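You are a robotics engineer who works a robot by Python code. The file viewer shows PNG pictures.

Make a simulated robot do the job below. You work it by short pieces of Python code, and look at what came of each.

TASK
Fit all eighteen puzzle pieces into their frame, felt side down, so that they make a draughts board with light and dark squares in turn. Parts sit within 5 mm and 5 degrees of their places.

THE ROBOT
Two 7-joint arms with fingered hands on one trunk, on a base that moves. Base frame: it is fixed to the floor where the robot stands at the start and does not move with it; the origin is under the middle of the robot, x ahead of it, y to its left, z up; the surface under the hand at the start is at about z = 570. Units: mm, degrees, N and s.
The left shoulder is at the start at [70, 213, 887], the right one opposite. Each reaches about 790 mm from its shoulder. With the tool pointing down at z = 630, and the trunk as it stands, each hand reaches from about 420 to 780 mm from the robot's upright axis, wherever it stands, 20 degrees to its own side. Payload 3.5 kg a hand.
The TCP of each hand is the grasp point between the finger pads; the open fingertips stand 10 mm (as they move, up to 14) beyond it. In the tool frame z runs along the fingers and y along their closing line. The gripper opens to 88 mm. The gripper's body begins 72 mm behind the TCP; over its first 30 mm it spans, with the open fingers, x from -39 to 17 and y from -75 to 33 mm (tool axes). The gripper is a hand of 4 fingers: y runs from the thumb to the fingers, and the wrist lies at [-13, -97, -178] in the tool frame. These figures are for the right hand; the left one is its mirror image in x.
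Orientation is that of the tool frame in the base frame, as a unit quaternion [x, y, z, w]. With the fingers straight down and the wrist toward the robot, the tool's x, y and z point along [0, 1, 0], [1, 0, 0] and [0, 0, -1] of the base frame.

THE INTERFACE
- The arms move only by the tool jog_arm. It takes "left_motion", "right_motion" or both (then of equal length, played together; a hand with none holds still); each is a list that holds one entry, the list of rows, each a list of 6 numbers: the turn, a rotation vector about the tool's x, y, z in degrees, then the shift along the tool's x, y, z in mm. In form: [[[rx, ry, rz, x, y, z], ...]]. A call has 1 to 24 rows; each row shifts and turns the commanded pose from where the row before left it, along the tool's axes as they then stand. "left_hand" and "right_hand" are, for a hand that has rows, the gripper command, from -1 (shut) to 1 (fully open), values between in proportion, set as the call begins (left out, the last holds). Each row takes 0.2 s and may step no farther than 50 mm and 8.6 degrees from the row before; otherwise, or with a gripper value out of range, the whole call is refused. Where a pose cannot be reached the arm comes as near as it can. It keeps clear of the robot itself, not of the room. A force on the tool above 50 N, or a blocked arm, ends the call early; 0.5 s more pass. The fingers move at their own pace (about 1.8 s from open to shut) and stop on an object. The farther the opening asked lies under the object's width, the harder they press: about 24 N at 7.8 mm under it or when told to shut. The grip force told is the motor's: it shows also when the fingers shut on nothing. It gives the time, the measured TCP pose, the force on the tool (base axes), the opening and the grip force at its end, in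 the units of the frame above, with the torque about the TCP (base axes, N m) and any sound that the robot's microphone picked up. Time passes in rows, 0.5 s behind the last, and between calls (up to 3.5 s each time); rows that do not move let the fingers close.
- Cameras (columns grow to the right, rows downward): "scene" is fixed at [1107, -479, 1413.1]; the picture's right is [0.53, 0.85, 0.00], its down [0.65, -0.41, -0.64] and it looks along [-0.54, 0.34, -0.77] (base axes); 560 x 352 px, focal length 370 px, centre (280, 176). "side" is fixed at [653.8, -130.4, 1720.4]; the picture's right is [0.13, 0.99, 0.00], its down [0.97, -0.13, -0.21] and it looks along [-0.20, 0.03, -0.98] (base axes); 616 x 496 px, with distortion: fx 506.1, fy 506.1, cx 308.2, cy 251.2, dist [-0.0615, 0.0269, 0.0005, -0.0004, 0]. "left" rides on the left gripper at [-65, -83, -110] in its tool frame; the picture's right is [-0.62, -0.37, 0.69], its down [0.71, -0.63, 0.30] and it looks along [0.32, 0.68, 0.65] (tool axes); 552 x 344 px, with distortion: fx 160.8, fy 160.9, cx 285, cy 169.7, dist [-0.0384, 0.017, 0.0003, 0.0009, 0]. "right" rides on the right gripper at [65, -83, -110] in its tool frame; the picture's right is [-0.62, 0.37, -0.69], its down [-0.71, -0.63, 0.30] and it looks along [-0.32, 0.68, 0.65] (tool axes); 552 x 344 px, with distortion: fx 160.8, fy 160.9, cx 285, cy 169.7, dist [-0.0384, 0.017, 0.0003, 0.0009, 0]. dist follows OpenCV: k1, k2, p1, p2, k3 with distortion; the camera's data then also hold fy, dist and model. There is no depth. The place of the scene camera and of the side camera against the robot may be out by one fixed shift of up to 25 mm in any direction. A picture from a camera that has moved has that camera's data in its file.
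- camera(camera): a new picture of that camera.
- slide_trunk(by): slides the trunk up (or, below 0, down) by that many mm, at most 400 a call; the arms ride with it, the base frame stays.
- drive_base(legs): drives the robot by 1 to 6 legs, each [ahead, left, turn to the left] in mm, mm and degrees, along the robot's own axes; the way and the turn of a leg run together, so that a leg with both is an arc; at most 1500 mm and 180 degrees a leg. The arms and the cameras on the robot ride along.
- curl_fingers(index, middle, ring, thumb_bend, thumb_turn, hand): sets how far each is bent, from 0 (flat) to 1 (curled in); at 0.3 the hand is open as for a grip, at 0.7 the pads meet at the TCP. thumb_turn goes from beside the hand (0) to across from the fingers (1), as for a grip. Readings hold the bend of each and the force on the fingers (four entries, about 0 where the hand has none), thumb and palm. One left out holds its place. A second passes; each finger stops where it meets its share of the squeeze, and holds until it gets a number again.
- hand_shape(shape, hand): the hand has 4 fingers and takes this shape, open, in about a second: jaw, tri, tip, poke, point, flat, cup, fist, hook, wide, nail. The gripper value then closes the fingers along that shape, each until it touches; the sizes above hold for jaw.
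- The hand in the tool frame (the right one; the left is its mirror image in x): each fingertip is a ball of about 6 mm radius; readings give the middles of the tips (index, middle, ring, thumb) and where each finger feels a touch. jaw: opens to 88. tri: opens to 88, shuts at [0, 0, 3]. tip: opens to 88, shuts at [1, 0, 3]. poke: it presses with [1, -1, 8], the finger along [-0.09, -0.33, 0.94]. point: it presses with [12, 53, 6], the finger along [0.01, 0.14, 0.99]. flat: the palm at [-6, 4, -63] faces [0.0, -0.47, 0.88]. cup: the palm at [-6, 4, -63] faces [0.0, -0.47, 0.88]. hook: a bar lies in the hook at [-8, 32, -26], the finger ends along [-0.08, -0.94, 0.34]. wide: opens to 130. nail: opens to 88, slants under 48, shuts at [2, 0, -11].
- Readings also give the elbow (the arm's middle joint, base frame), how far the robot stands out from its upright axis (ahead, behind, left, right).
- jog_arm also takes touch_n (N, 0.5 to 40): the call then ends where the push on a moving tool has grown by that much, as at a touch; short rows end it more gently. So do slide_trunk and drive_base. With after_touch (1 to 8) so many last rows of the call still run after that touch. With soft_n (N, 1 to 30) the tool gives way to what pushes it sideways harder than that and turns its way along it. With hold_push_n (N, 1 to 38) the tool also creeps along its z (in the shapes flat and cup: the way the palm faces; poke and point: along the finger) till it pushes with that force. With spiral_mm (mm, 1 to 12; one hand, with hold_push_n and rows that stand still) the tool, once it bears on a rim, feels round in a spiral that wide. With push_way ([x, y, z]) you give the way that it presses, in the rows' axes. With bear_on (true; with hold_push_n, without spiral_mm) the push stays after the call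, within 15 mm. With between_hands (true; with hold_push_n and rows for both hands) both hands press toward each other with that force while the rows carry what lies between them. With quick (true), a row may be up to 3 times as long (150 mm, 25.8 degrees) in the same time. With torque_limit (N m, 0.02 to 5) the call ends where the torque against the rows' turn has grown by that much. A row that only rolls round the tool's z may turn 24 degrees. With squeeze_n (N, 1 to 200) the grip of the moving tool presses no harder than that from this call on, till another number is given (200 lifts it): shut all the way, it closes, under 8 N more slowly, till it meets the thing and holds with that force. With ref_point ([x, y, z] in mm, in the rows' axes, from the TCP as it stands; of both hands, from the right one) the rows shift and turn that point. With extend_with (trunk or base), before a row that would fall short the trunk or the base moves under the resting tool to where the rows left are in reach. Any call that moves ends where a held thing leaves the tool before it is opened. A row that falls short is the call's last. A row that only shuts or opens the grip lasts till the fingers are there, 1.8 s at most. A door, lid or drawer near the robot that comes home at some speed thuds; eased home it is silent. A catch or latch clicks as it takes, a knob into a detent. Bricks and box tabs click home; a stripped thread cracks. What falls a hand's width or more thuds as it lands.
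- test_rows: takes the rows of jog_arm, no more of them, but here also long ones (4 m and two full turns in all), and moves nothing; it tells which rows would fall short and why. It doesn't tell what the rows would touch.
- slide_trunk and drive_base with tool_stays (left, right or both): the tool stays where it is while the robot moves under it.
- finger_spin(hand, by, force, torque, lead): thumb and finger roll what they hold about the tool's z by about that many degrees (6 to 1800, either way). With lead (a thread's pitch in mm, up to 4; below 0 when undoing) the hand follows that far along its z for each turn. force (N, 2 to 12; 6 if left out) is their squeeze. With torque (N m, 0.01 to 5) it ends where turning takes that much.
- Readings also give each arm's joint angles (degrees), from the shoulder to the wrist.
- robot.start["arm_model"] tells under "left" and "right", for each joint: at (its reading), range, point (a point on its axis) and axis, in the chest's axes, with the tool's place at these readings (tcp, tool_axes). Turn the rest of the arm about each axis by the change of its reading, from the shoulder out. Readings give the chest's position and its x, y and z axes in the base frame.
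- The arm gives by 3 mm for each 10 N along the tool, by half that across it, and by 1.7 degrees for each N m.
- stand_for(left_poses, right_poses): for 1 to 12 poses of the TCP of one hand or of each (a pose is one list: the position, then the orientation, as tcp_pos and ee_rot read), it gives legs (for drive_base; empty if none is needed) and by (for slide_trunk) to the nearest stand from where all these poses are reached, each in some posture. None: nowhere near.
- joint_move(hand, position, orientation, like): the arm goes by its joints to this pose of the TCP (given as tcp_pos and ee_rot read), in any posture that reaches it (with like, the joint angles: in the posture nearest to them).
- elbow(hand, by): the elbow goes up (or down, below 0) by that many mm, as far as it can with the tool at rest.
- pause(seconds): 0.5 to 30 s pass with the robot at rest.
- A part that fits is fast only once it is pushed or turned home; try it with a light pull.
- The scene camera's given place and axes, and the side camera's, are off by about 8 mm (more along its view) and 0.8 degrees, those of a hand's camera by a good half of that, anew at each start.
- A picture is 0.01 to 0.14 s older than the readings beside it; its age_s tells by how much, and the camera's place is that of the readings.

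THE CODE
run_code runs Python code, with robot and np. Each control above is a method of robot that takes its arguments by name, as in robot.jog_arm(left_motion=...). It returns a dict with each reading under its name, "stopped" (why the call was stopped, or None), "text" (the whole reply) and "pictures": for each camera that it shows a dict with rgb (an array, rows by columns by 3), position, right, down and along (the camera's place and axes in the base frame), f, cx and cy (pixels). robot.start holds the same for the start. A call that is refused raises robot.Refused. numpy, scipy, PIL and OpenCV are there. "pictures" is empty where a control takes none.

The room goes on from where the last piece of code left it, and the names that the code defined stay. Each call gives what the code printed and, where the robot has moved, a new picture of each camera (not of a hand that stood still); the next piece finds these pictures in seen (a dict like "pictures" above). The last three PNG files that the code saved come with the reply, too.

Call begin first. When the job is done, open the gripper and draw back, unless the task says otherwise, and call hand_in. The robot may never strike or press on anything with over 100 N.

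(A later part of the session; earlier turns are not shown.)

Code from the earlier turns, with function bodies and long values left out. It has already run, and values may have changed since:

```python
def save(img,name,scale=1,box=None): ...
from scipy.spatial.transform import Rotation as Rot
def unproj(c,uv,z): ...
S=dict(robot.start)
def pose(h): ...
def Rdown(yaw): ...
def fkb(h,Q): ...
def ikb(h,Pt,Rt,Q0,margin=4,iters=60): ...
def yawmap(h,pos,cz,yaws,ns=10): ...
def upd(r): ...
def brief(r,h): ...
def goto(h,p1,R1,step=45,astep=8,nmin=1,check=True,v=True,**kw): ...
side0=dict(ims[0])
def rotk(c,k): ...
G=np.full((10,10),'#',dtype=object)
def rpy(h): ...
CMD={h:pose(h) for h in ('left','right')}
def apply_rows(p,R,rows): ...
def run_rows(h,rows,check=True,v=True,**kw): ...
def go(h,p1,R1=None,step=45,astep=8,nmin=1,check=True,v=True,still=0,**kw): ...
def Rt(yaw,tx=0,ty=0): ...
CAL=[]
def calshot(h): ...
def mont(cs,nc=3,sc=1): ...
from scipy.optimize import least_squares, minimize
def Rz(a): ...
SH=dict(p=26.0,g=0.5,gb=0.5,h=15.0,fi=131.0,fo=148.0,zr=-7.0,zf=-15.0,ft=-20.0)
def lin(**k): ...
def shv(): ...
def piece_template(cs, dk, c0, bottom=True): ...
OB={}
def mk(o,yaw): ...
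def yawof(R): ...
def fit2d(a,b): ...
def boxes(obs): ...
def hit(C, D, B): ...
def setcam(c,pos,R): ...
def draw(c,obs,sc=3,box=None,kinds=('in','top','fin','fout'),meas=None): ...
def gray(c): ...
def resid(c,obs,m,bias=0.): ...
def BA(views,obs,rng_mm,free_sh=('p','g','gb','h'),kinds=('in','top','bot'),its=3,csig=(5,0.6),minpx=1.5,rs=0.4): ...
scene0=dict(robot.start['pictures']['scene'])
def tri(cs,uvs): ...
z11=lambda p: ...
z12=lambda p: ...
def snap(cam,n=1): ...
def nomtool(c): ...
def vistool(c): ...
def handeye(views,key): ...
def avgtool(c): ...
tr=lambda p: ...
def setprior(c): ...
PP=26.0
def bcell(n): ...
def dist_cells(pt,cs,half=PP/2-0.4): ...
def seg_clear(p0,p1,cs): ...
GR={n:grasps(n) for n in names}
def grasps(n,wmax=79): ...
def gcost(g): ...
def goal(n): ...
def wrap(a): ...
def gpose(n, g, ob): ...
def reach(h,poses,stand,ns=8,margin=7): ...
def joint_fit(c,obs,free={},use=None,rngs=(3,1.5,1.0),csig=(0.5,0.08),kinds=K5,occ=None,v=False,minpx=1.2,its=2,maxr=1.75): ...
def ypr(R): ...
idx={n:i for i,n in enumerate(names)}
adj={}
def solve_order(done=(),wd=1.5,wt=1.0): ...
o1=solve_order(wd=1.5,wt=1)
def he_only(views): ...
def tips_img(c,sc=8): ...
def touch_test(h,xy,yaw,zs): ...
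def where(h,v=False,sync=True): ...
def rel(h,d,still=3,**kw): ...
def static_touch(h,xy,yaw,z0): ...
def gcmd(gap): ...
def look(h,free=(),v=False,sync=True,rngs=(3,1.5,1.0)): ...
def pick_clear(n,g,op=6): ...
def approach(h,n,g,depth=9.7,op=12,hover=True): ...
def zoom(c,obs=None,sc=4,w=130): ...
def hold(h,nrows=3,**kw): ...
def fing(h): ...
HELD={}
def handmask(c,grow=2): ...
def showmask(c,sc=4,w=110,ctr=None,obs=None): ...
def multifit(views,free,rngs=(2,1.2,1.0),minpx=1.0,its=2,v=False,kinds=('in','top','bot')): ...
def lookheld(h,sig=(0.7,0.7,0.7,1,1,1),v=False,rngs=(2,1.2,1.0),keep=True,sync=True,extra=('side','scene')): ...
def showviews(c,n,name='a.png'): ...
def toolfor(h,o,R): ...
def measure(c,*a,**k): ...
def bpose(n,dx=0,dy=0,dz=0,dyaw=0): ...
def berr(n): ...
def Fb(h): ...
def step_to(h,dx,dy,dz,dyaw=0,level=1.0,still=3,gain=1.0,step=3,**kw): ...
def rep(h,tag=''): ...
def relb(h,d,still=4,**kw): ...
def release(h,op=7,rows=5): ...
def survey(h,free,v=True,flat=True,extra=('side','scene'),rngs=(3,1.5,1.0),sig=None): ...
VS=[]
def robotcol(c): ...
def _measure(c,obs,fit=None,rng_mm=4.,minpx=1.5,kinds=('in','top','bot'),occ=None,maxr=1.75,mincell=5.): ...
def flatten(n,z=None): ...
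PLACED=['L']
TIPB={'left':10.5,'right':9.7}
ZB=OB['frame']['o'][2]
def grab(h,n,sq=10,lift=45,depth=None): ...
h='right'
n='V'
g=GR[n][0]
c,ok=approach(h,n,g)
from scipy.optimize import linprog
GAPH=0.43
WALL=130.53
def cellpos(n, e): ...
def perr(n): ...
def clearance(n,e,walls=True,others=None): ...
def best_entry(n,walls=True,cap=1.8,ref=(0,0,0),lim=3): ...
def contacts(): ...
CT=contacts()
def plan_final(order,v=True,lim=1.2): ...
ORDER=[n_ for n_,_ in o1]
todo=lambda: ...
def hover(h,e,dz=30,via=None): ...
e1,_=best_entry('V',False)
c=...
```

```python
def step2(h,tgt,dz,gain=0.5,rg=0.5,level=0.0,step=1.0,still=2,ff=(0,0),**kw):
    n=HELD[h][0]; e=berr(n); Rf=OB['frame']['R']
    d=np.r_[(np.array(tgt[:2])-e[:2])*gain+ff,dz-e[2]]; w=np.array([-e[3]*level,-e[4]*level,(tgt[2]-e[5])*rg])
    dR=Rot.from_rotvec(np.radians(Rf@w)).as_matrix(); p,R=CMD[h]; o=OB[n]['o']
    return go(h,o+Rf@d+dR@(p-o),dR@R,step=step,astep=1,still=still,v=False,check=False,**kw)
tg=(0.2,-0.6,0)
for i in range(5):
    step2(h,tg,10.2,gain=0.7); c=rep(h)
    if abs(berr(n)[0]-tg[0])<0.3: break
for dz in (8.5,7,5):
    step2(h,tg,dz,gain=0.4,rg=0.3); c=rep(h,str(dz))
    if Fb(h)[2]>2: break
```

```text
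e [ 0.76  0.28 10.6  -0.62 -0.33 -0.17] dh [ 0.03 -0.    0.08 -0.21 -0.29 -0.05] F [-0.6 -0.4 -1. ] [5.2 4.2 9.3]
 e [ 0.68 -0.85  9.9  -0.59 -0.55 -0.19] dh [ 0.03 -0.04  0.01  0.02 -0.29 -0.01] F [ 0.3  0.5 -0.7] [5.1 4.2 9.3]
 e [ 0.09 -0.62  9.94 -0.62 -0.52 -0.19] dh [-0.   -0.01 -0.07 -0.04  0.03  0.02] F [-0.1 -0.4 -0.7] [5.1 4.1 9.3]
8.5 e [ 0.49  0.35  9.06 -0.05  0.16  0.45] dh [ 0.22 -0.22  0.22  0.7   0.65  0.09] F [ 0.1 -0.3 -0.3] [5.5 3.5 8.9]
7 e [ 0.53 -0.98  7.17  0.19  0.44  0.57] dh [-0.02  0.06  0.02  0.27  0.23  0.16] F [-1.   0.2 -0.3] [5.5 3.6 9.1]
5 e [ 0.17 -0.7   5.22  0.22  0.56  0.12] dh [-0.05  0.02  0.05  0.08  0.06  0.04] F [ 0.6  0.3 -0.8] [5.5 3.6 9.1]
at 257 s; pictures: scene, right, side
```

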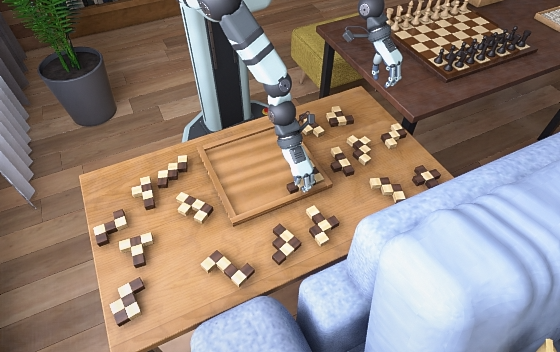

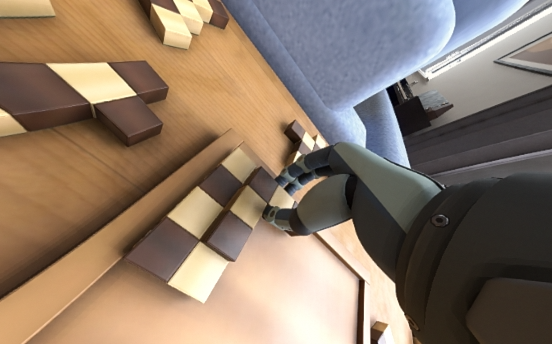

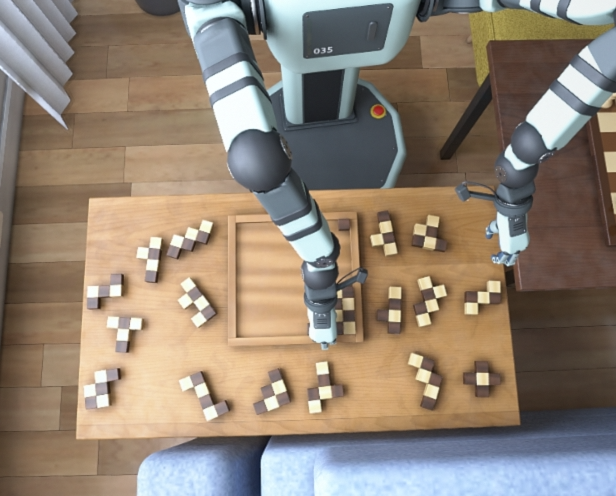

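```python
def finish(h,tg,zs=(3,1.8,0.8),op=6,fmax=1.8):
    n=HELD[h][0]
    for dz in zs:
        step2(h,tg,dz,gain=0.6,rg=0.5); c=rep(h,str(dz))
        if Fb(h)[2]>fmax: break
    else:
        for i in range(2):
            e=berr(n)
            if np.abs(e[:2]-tg[:2]).max()<0.35 and abs(e[5]-tg[2])<0.35: break
            step2(h,tg,zs[-1],gain=0.7,rg=0.7); c=rep(h,'fine')
            if Fb(h)[2]>fmax: break
    return c
def letgo(h,op=6,back=(-30,0)):
    n=HELD[h][0]; w=CUR['g']['w']
    r=hold(h,6,**{h+'_hand':gcmd(w+op)}); fing(h); del HELD[h]
    flatten(n); 
    if n not in PLACED: PLACED.append(n)
    rel(h,[0,0,12],step=3,still=0); rel(h,[0,0,28],step=14,still=2)
    return check(h,n)
def neigh(n): return [m for m in PLACED if m==n or any(adj[n][j][0]>>idx[m]&1 for j in range(4))]
def check(h,n,shift=None):
    p,R=CMD[h]
    if shift is not None: go(h,p+R@np.array(shift,float),still=2,v=False)
    c=survey(h,[n],v=False,sig=(2,2,3,3,3,3)); e=berr(n); print('  6dof',n,e)
    CUR['flat']=abs(e[2])<1.0
    flatten(n); ns=neigh(n)
    sd=multifit(c['views'],{k:(1,1,.01,.01,.01,1) for k in ns})
    for k in ns: flatten(k)
    print('  ',' '.join('%s %s'%(k,perr(k)) for k in ns)); return c
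CUR=dict(g=g)
c=finish(h,np.array([0.3,0.2,0]))
c=letgo(h); c=check(h,n,(-40,-30,0)); showviews(c,n)
```

```text
3 e [0.71 0.36 3.32 0.25 0.6  0.07] dh [-0.04  0.03  0.06  0.03  0.05 -0.03] F [-0.3 -0.  -0.1] [5.4 3.5 9.2]
1.8 e [ 0.21 -0.21  2.15  0.34  0.51  0.19] dh [-0.06  0.05  0.02  0.11 -0.03  0.05] F [-0.7  0.5  0.4] [5.5 5.  9.1]
0.8 e [ 0.47  0.02  1.72 -0.07  0.34 -0.03] dh [-0.09  0.16 -0.03 -0.34 -0.02 -0.16] F [1.1 0.4 2.4] [5.4 7.8 9.5]
  gap 30.8 gf 0.0 ff [0.1, 3.2, 0.1, 0.0, 0.3, 0.0] tips [[7.8, 21.3, 2.9], [-7.6, 23.3, 4.4], [0.0, -22.3, 3.3]] F [1.7, 0.5, 2.6]
  6dof V [-0.83  0.04 -0.18 -1.1   0.17 -0.61]
   L [-0.11  0.59 -0.19] V [-0.97  0.1  -0.44]
  6dof V [-0.98  0.24 -0.08 -0.1   0.52 -0.22]
   L [-0.19  0.51 -0.22] V [-1.05  0.24 -0.31]
at 266 s; pictures: scene, right, side, a.png
```

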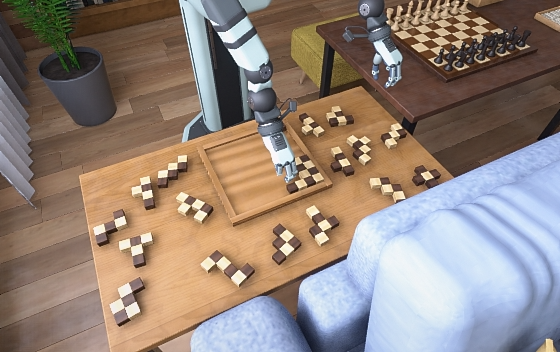

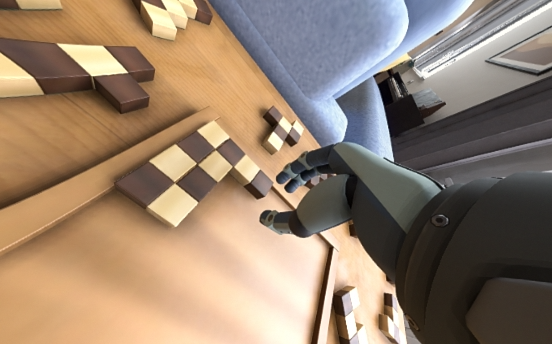

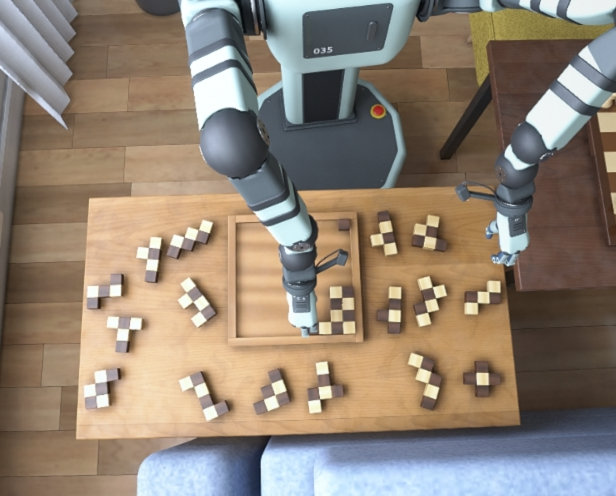

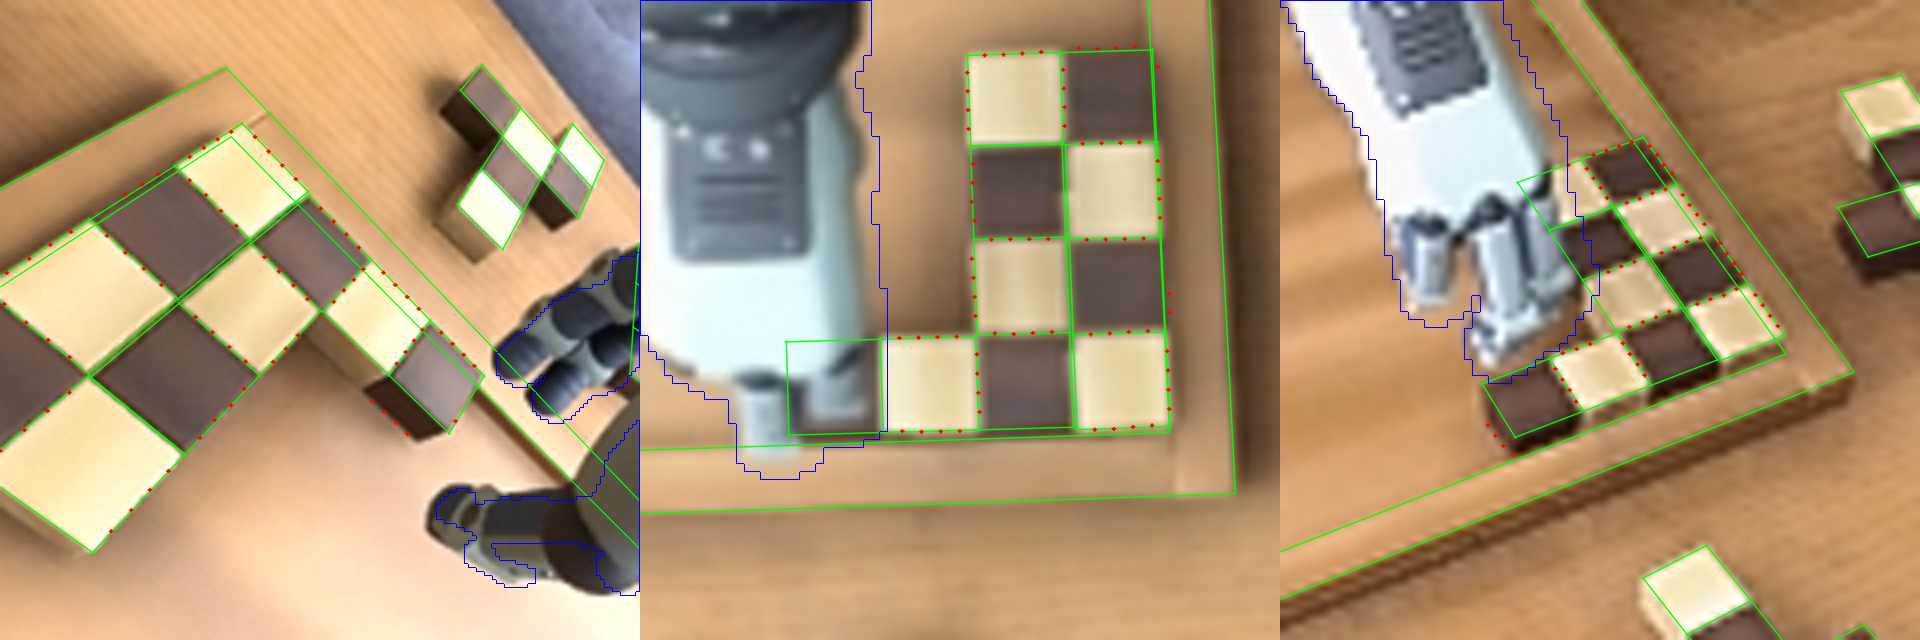

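```python
def letgo(h,op=6,shift=None):
    n=HELD[h][0]; w=CUR['g']['w']
    for i in range(2):
        if Fb(h)[2]>1.3: rel(h,[0,0,0.8],still=2)
    hold(h,4,squeeze_n=3); c=rep(h,'soft')
    r=hold(h,6,**{h+'_hand':gcmd(w+op)}); fing(h); del HELD[h]
    flatten(n)
    if n not in PLACED: PLACED.append(n)
    rel(h,[0,0,12],step=3,still=0); rel(h,[0,0,28],step=14,still=2)
    if shift is None: shift=(-35 if h=='right' else 35,-25,0)
    try: return check(h,n,shift)
    except RuntimeError: return check(h,n)
def lowest(n):
    e=berr(n); r=bcell(n)-bcell(n).mean(0)
    z=e[2]+np.radians(e[3])*r[:,1]-np.radians(e[4])*r[:,0]; return z.min()-13*np.radians(abs(e[3])+abs(e[4]))
def bottom_err(n):
    e=berr(n); return np.array([e[0]-np.radians(e[4])*17,e[1]+np.radians(e[3])*17,e[5]])
def enter(h,tg,z0,zs,walls,want,tries=3,nserv=7):
    """servo at height z0 until there is clearance, then go down through zs; back up if it lands"""
    n=HELD[h][0]
    for t in range(tries):
        for i in range(nserv):
            e=berr(n); cl=clearance(n,bottom_err(n),walls); ok=cl>=want if want is not None else (np.abs(perr(n)-tg).max()<0.35)
            if ok and e[2]<z0+0.9: break
            lv=0.7 if np.hypot(e[3],e[4])>0.8 else 0.
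            step2(h,tg,z0,gain=0.6,rg=0.7 if abs(e[5]-tg[2])>0.25 else 0,level=lv,step=1.5); rep(h,' servo')
        print('  clearance now %.2f'%clearance(n,bottom_err(n),walls))
        t0_=berr(n)[3:5]; bad=False
        for dz in zs:
            step2(h,tg,dz,gain=0.25,rg=0,step=1.0); c=rep(h,' down%.1f'%dz); e=berr(n)
            if Fb(h)[2]>2.2 or np.hypot(*(e[3:5]-t0_))>2.0: bad=True; break
        if not bad: return True
        print('  LANDED'); step2(h,tg,z0+1,gain=0,rg=0); rep(h,' up')
    return False
def place(h,final=None,zs=None,stage=None,do_release=True):
    n=HELD[h][0]; g=CUR['g']
    if final is None: final=np.r_[plan_final(todo(),v=False)[n],0]
    e2,c2=best_entry(n,True,ref=final); e1,c1=best_entry(n,False,ref=final)
    if stage is None: stage=(c2<1.0 and c1>c2+0.3)
    drop=[b for b in g['blk'] if b=='#' or b in PLACED]
    print('final',final,'entry',e1,round(c1,2),'with walls',e2,round(c2,2),'stage',stage,'drop',drop)
    ea,ca=(e1,c1) if stage else (e2,c2)
    step2(h,ea,20.5,gain=1,rg=1,level=1,step=3); rep(h)
    if not enter(h,ea,19.3,(16.8,14.8),not stage,ca*0.55): return False
    if drop:
        c=finish(h,np.array(final) if not stage else e2,zs=(12.3,11.0,10.2))
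    else:
        if stage:
            step2(h,ea,11.5,gain=0.3,rg=0,step=1.5); rep(h)
            if not enter(h,e2,10.2,(8,6),True,None): return False
        else:
            for dz in (10.5,6):
                step2(h,e2,dz,gain=0.4,rg=0.3,step=1.5); rep(h,' down')
                if Fb(h)[2]>2.2: print('LANDED on rim?'); return False
        c=finish(h,np.array(final),zs=(3.2,2.0,1.0))
    if do_release: CUR['c']=letgo(h)
    return True
def fetch(h,n,gi,via=(),depth=9.3,sq=10):
    g=GR[n][gi] if isinstance(gi,(int,np.integer)) else gi; CUR['g']=g
    for p_,yw in via: go(h,p_,Rdown(yw),v=False)
    c,ok=approach(h,n,g,depth=depth); CUR['c']=c
    if not ok: raise RuntimeError('approach stopped')
    c=grab(h,n,sq); CUR['c']=c; print(S[h+'_joint angles']); return c
go('right',[470,-250,680],Rdown(0),v=False); go('right',[400,-480,740],Rdown(-20))
h='left'; n='Z2'
c=fetch(h,n,9); showviews(c,n)
```

```text
right stop: None pos [397.9, -479.2, 738.5] F [0.4, -0.5, -0.3] gap 30.8 gf 0.1 t 269.2
clear (np.float64(53.4), 'H')
above err [-0.6   0.84 -1.09] 0.02 gap 64.0
at err [ 0.37  0.01 -0.2 ] [-0.47  0.   -0.03] [0.0, 0.1, 0.0, 0.0, 0.0, 0.0]
  gap 45.2 gf 10.1 ff [4.6, 4.9, 0.0, 0.0, 9.5, 0.0] tips [[-7.8, 28.2, 2.7], [7.0, 28.3, 2.9], [-0.2, -30.8, 1.9]] F [0.3, -0.6, 0.3]
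  lifted dh [ 0.17  0.01 -0.88 -1.82  0.82  0.11] in hand [ 26.46 -14.08   2.04] None
  gap 45.3 gf 10.0 ff [4.6, 4.9, 0.0, 0.0, 9.5, 0.0] tips [[-7.8, 28.2, 2.7], [7.0, 28.3, 2.9], [-0.2, -30.8, 1.9]] F [0.5, 0.4, -0.3]
[109.3, 29.3, 19.9, 90.8, 5.2, 12.4, -40.5]
at 281 s; pictures: scene, right, left, side, a.png
```

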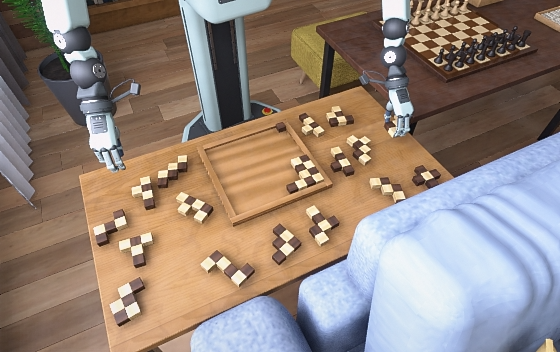

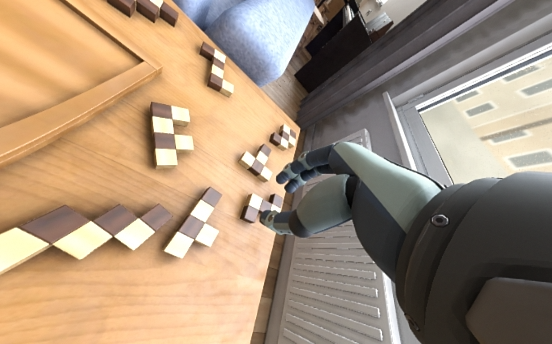

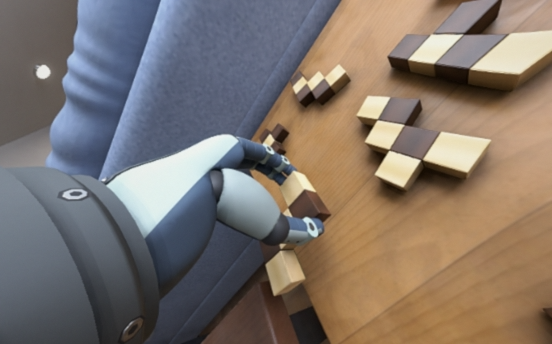

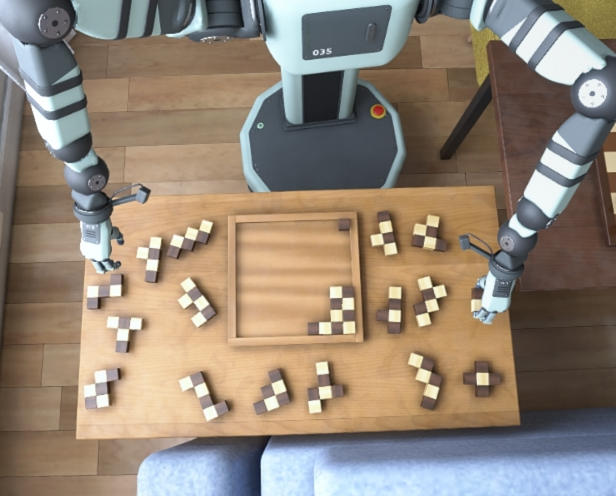

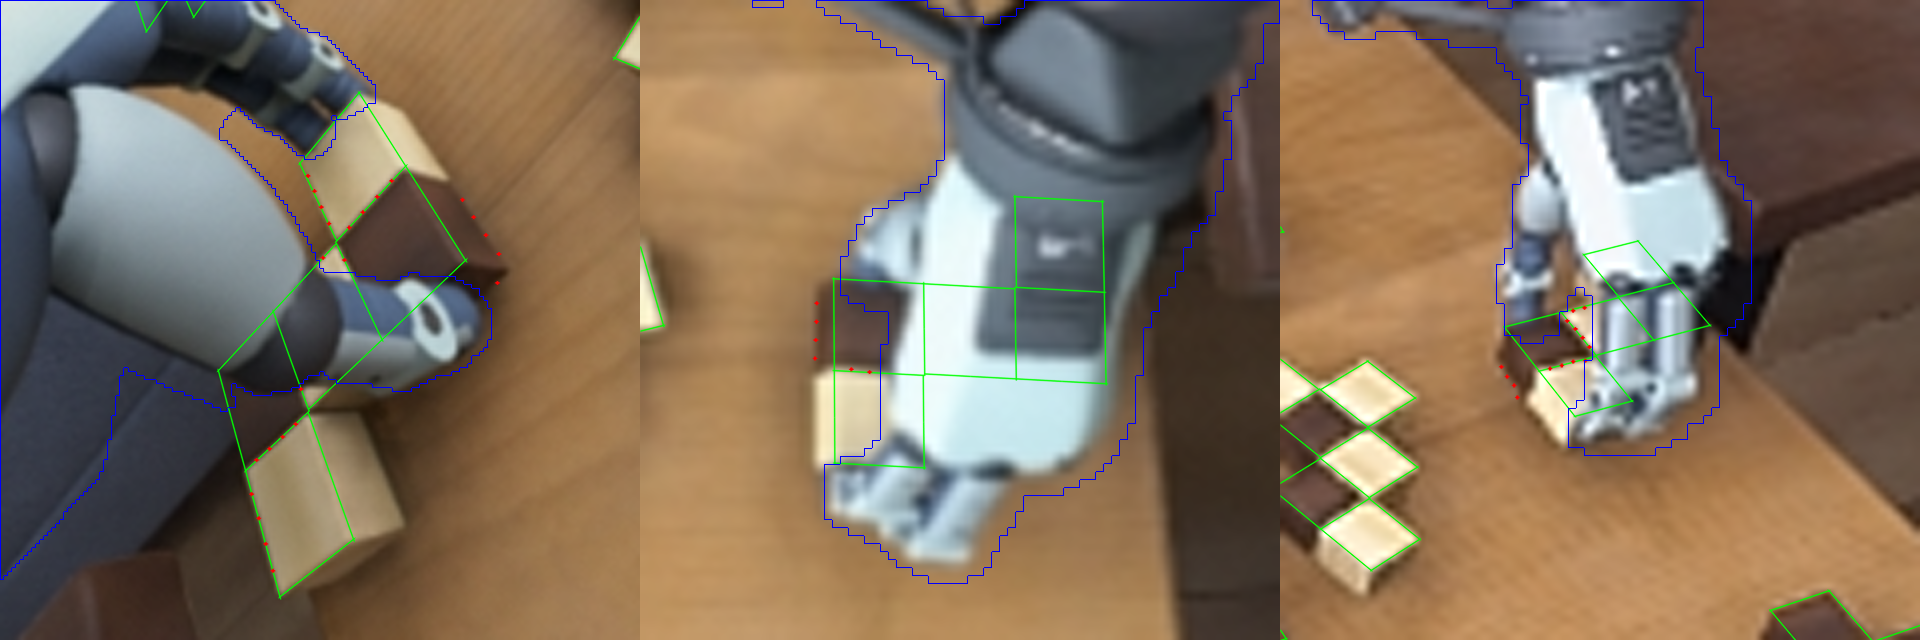

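```python
e2,c2=best_entry(n,True)
c=hover(h,e2,25)
ok=place(h); print(ok); showviews(CUR['c'],n)
```

```text
carried dh [ 0.09 -0.18 -0.08 -1.04  0.41 -0.3 ] [81.1, -23.4, 71.5, 37.2, 54.2, 25.6, -37.0]
hover e [-2.64  0.12 24.56 -0.18  0.03 -0.12] dh [ 0.    0.08 -0.01 -0.16  0.11 -0.08] F [-1.  -0.6 -0.3] [4.3 4.8 9.2]
final [-0.81  0.6   0.  ] entry [-2.36 -0.86  0.  ] 1.8 with walls [-2.36 -0.86  0.  ] 1.8 stage False drop []
 e [-2.49 -1.45 19.68 -0.32  0.11 -0.06] dh [ 0.07 -0.09 -0.24 -0.15  0.09  0.03] F [-0.6  0.  -0.7] [4.4 4.8 9.3]
  clearance now 2.04
 down16.8 e [-1.25 -1.91 16.61 -0.33  0.23 -0.02] dh [-0.01  0.04  0.01  0.04  0.13  0.09] F [-0.5 -0.1 -0.2] [4.4 4.8 9.3]
 down14.8 e [-1.42 -0.89 15.19 -0.39  0.31 -0.02] dh [-0.02 -0.05  0.01 -0.07  0.1  -0.02] F [ 0.2 -0.6 -0.8] [4.5 4.8 9.2]
 down e [-2.31 -1.7  10.57 -0.44  0.42 -0.01] dh [ 0.04  0.03 -0.05 -0.05  0.08  0.01] F [ 0.2  0.2 -1. ] [4.4 4.8 9.3]
 down e [-2.45 -1.17  6.37 -0.44  0.47  0.04] dh [-0.02 -0.05  0.01  0.03  0.06  0.06] F [ 0.  -0.4 -0.4] [4.3 4.8 9.4]
3.2 e [-1.73 -0.45  2.82 -0.63  0.3  -0.17] dh [ 0.04  0.04 -0.06 -0.19 -0.14 -0.18] F [ 0.1 -0.3 -0.6] [4.4 4.8 9.3]
2.0 e [-0.82 -0.21  2.02 -0.56  0.34 -0.07] dh [-0.04 -0.04  0.02  0.04  0.04  0.06] F [ 0.5 -0.2 -0.4] [4.5 4.8 9.3]
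1.0 e [-0.97  0.63  0.85 -0.6   0.42 -0.09] dh [ 0.    0.03  0.01  0.01  0.05 -0.  ] F [-0.3  0.8  0.9] [4.5 4.8 9.3]
soft e [-1.84  0.42  0.5  -0.51  0.51  0.37] dh [-0.92 -0.12 -0.39  0.1   0.08  0.46] F [-0.6  0.4 -1.5] [1.6 1.9 3.5]
  gap 58.5 gf 0.0 ff [0.0, 0.1, 0.0, 0.1, 0.2, 0.0] tips [[-6.1, 33.7, 4.1], [7.1, 34.6, 3.0], [0.0, -35.0, 3.4]] F [-0.9, 0.4, -0.7]
  6dof Z2 [-2.04  0.18 -0.05  0.08 -0.16  0.07]
   V [-1.17  0.3  -0.47] Z2 [-2.06  0.16  0.09]
True
at 302 s; pictures: scene, left, side, a.png
```

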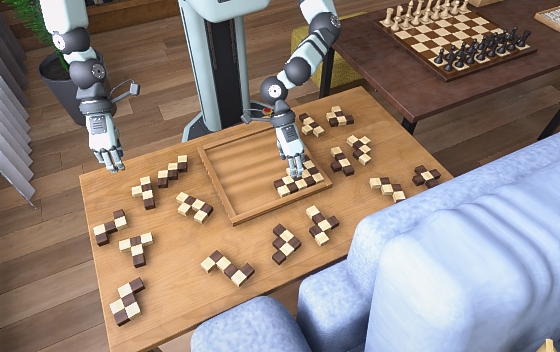

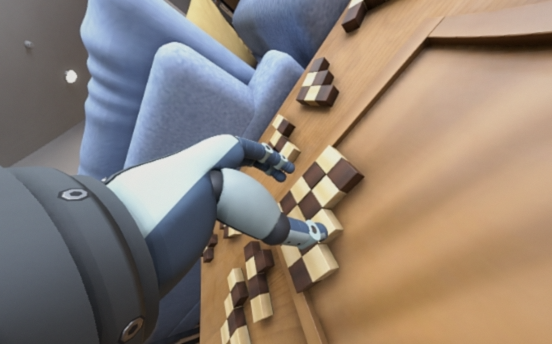

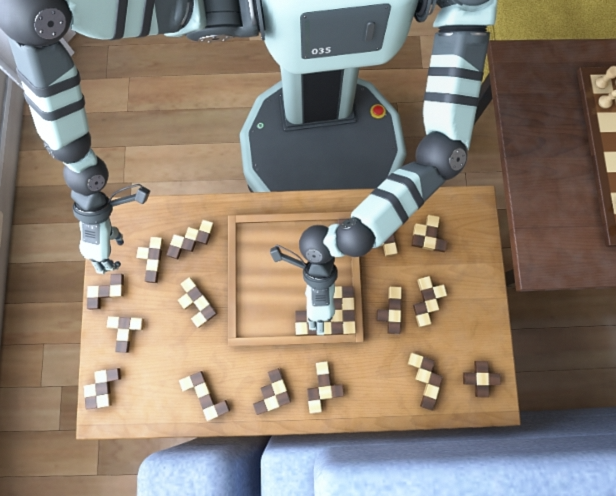

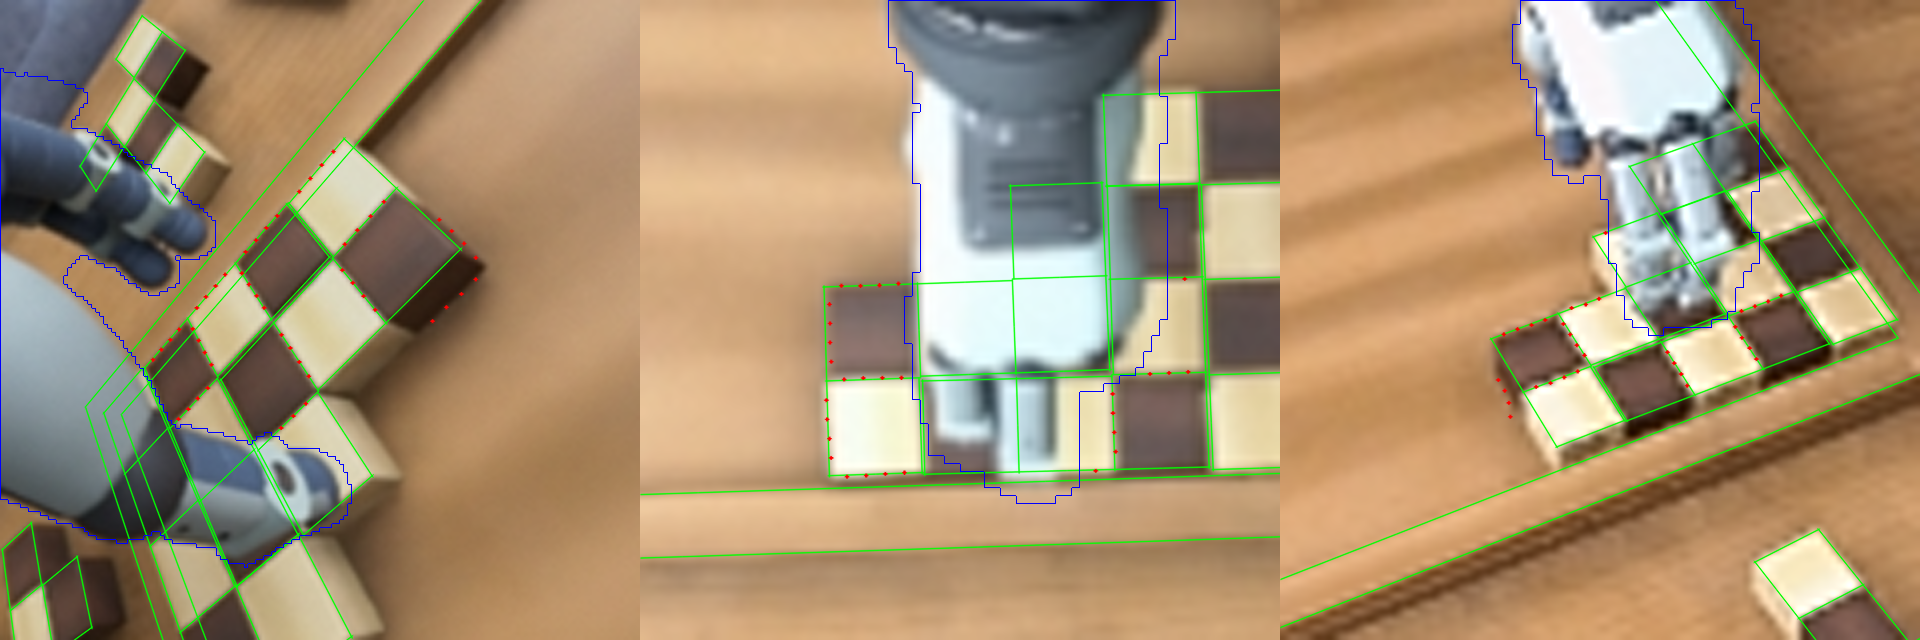

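```python
r=upd(robot.hand_shape(shape='poke',hand='left')); r=hold(h,5); print(r['left_fingertips'],r['left_finger_gap'],r['left_bend'])
c=snap('left'); save(c['rgb'],'a.png',2)
```

```text
[[-2.2, 0.6, 3.1], [8.0, -3.0, -38.9], [20.9, -5.5, -46.0], [-4.9, -2.5, -35.1]] 0.1 [0.71, 0.93, 0.95, 1.0, 1.0]
at 304 s; pictures: scene, left, side, a.png
```

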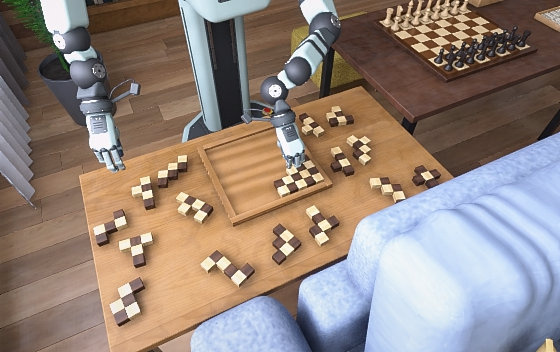

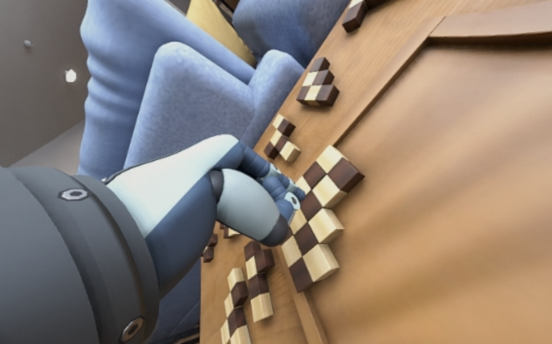

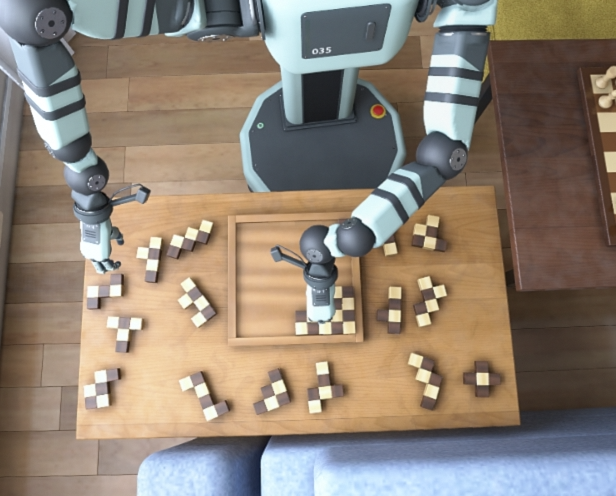

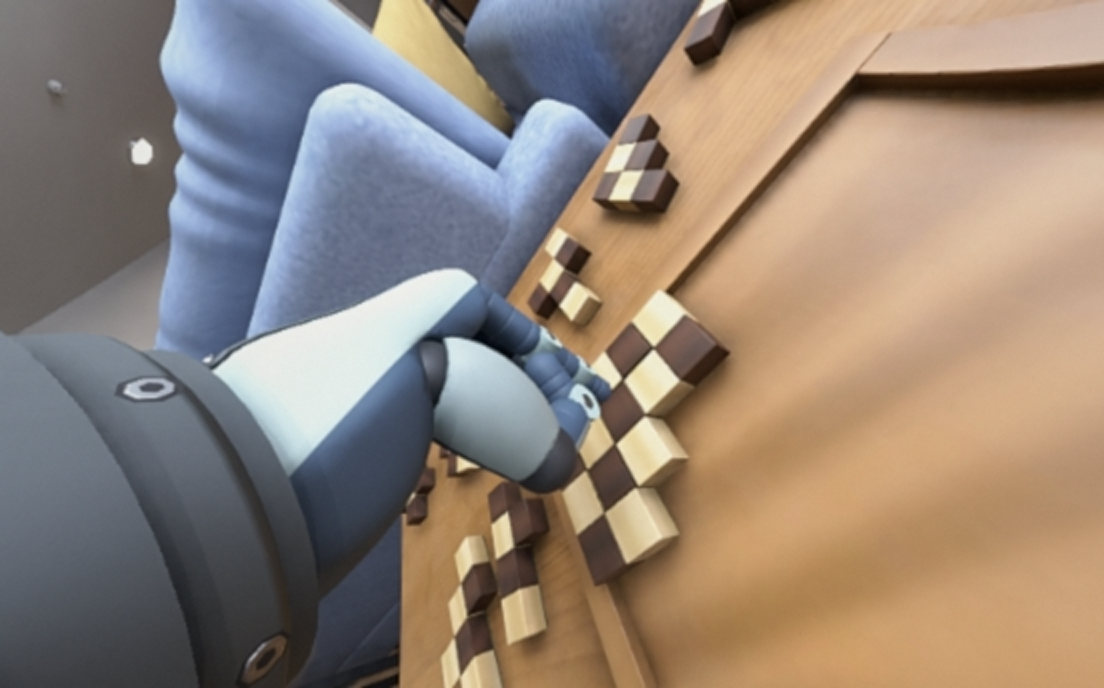

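```python
def bw(x,y,z=0): return OB['frame']['o']+OB['frame']['R']@[x,y,z]
def refresh(h,ns,sig=(0.7,0.7,.01,.01,.01,0.7)):
    c=snap(h); joint_fit(c,OB,use=[k for k in OB if k not in ns]); 
    vs=[c,snap('side'),snap('scene')]; multifit(vs,{k:sig for k in ns},rngs=(2.5,1.2,1)); c['views']=vs
    for k in ns: flatten(k)
    CMD[h]=vistool(c); return c
def nudge(h,n,cell,d,target,lat=0,yaw=None,depth=10,fmax=2.0,watch=None,start=4.0,maxs=12,up=True):
    d=np.array(d,float); ax=int(abs(d[1])>0.5); watch=watch or neigh(n); Rf=OB['frame']['R']
    pc=(np.array(cell)-4.5)*PP+perr(n)[:2]-d*(12.6+6.5+start)+np.eye(2)[1-ax]*lat
    R=CMD[h][1] if yaw is None else Rdown(yaw)
    R=Rdown(yawof(R@Rdown(0).T))
    tip=np.array(S[h+'_fingertips'][0])*[1,1,0]; tb=TIPB[h]-0.5
    P_=lambda z:bw(*pc,z+tb)-R@tip
    if CMD[h][0][2]<ZB+tb+5: rel(h,[0,0,ZB+tb+8-CMD[h][0][2]],still=0)
    go(h,P_(12),R,still=1,v=False); where(h); go(h,P_(4),R,step=4,still=2,v=False,check=False); where(h)
    r=go(h,P_(-depth),R,step=3,still=2,v=False,check=False,touch_n=3)
    if r['stopped']: print('nudge descent stopped',r['stopped']); rel(h,[0,0,25]); return
    c=refresh(h,watch); e0=perr(n)[ax]
    for i in range(maxs):
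        left=(target-perr(n)[ax])*d[ax]
        if left<0.25: break
        moved=abs(perr(n)[ax]-e0)>0.25
        st=1.0 if (not moved or left>1.2) else 0.6
        if i==0: st=2.0
        relb(h,np.r_[d*st,0],still=2); c=refresh(h,watch); f=S[h+'_finger forces'][0]
        print('   push',' '.join('%s %s'%(k,perr(k)) for k in watch),'f',f)
        if f>fmax: break
    relb(h,np.r_[-d*3,0],still=0); rel(h,[0,0,depth+(30 if up else 6)],step=8,still=1); c=refresh(h,watch); print('  after',' '.join('%s %s'%(k,perr(k)) for k in watch)); return c
c=nudge(h,'Z2',(8,6),(1,0),0.5,lat=0,watch=['Z2','V','L'])
```

```text
push Z2 [-2.21  0.03  0.22] V [-1.18  0.22 -0.72] L [-0.25  0.66 -0.35] f 0.0
   push Z2 [-2.16  0.19  0.14] V [-1.17  0.21 -0.68] L [-0.26  0.79 -0.52] f 0.0
   push Z2 [-2.14  0.22  0.24] V [-1.16  0.22 -0.69] L [-0.3   0.76 -0.5 ] f 0.2
   push Z2 [-0.65  0.17  0.5 ] V [-1.12  0.24 -0.61] L [-0.3   0.87 -0.62] f 0.1
   push Z2 [-0.35  0.29  0.33] V [-1.03  0.27 -0.5 ] L [-0.32  0.88 -0.62] f 0.3
   push Z2 [-0.33  0.24  0.29] V [-1.03  0.27 -0.48] L [-0.31  0.81 -0.56] f 0.3
   push Z2 [0.47 0.06 0.6 ] V [-0.6   0.2   0.03] L [-0.31  0.84 -0.6 ] f 0.4
  after Z2 [0.56 0.03 0.43] V [-0.55  0.23  0.01] L [-0.27  0.8  -0.54]
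at 315 s; pictures: scene, left, side
```

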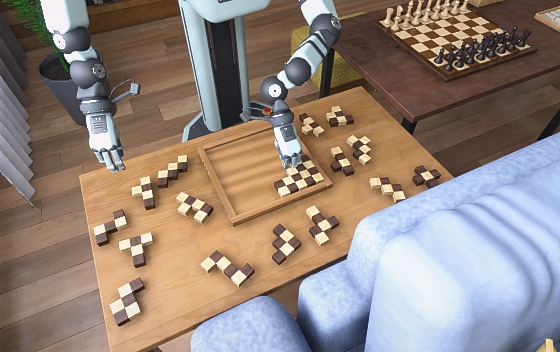

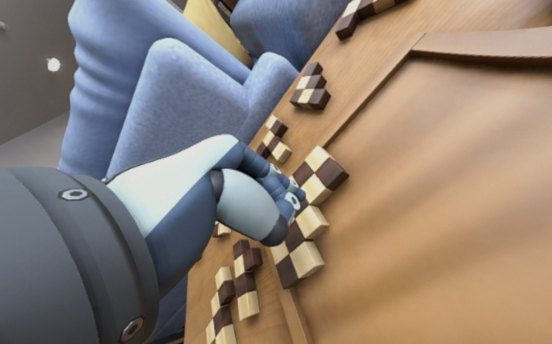

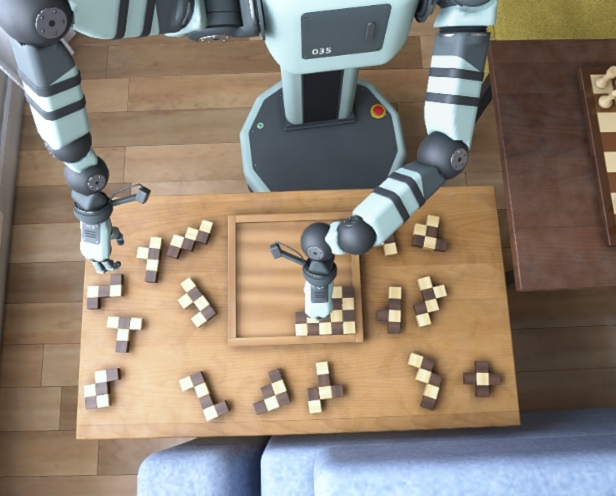

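```python
print('skirting',unproj(side0,[[19,140],[10,300],[3,390]],0))
print('curtain',unproj(side0,[[68,128],[76,30]],30))
print('side table leg',unproj(side0,[[445,158]],0),'base',unproj(side0,[[242,135],[406,135],[325,192]],170))
print('side table',[tri([side0,scene0],[a,b]) for a,b in (([487,41],[316,27]),([517,291],[405,106]))])
go('left',[480,120,700],Rdown(0),v=False); go('left',[450,320,760],Rdown(15))
r=upd(robot.hand_shape(shape='tri',hand='left'))
save(CAL[24]['rgb'],'a.png',2); save(CAL[23]['rgb'],'b.png',2)
```

```text
skirting [[ -269.01 -1093.17     0.  ]
 [  325.05 -1128.57     0.  ]
 [  625.08 -1156.81     0.  ]]
curtain [[-274.11 -894.28   30.  ]
 [-681.52 -856.36   30.  ]]
side table leg [[ 12.61 449.33   0.  ]] base [[ -90.02 -255.03  170.  ]
 [ -19.58  279.34  170.  ]
 [ 141.05  -12.03  170.  ]]
side table [(array([-49.32, 408.36, 611.82]), [np.float64(0.71), np.float64(0.43)]), (array([566.96, 303.57, 682.58]), [np.float64(5.26), np.float64(3.68)])]
left stop: None pos [446.8, 319.8, 758.4] F [-0.3, 0.3, 0.7] gap 0.1 gf 0.1 t 320.0
at 321 s; pictures: scene, left, side, a.png, b.png
```

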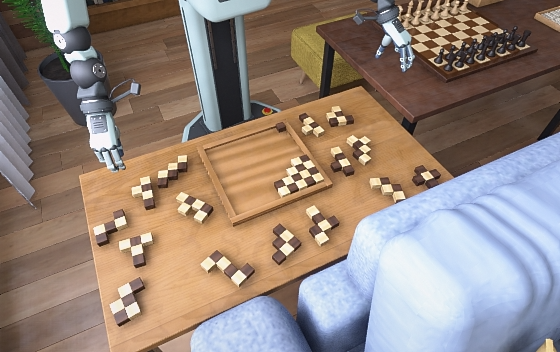

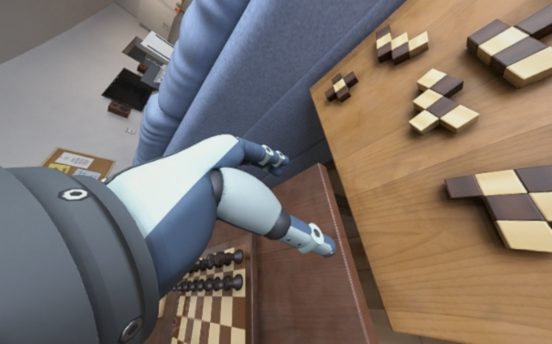

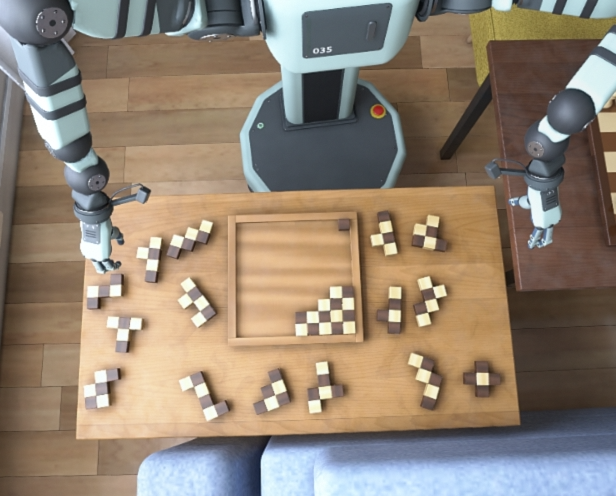

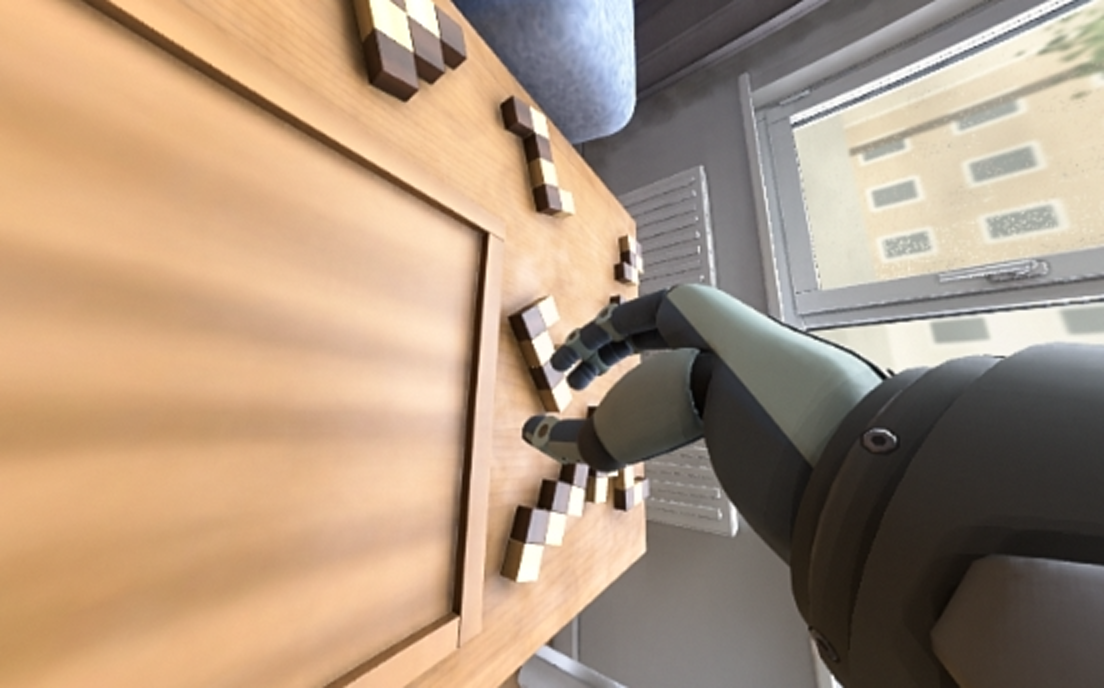

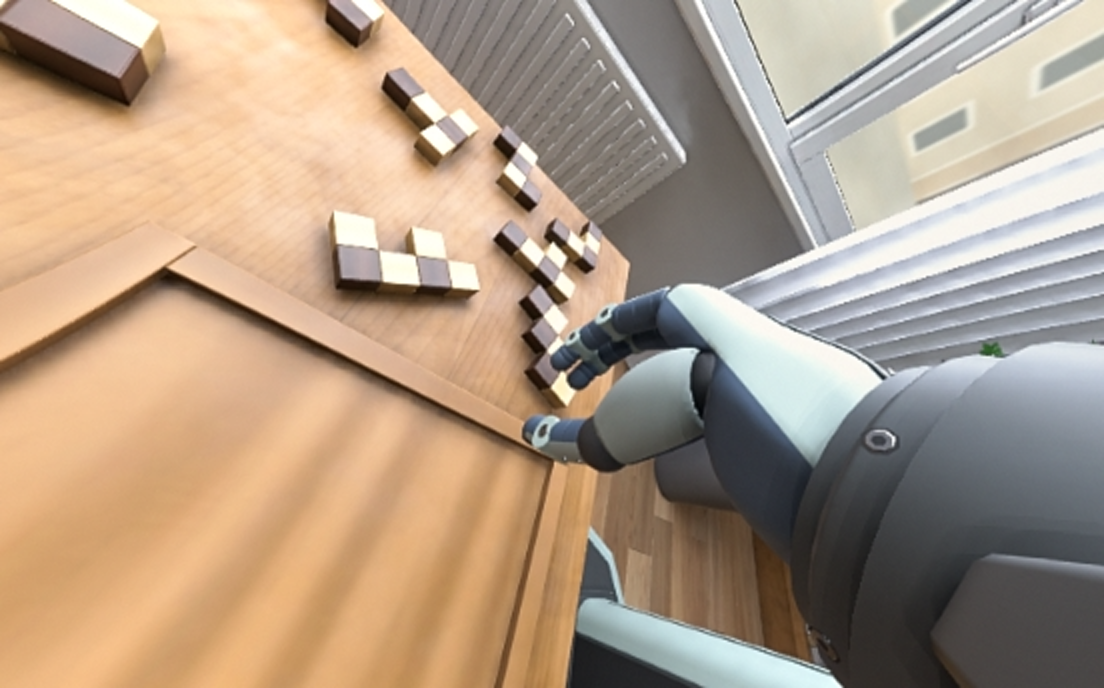

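```python
def drive_to(x,y,cz=None):
    bx,by,th=S['robot x, y, heading']; d=Rz(-th)[:2,:2]@[x-bx,y-by]
    if np.hypot(*d)>8:
        r=upd(robot.drive_base(legs=[[float(d[0]),float(d[1]),float(-th) if abs(th)>0.7 else 0.]])); print('base',r['robot x, y, heading'],r['stopped'])
    if cz is not None and abs(cz-S['chest position'][2])>8:
        r=upd(robot.slide_trunk(by=float(cz-S['chest position'][2]))); print('chest',r['chest position'],r['stopped'])
    for k in CMD: CMD[k]=pose(k)
go('right',[420,-380,720],Rdown(10))
drive_to(0,-140)
h='right'; c=snap(h); m=joint_fit(c,OB,rngs=(6,3,1.5,1),csig=(3,0.5),v=True); print(vistool(c)[0],CMD[h][0])
```

```text
right stop: None pos [417.2, -377.9, 717.0] F [-0.2, 0.2, 0.5] gap 30.8 gf 0.0 t 322.2
base [4.6, -137.4, -0.0] None
 fit n 394 med 0.15 cam sd [0.19 0.25 0.16 0.05 0.04 0.02] d [ 0.31 -0.71  0.32]
[ 418.52 -519.53  716.59] [ 418.4 -519.7  717.1]
at 324 s; pictures: scene, right, left, side
```

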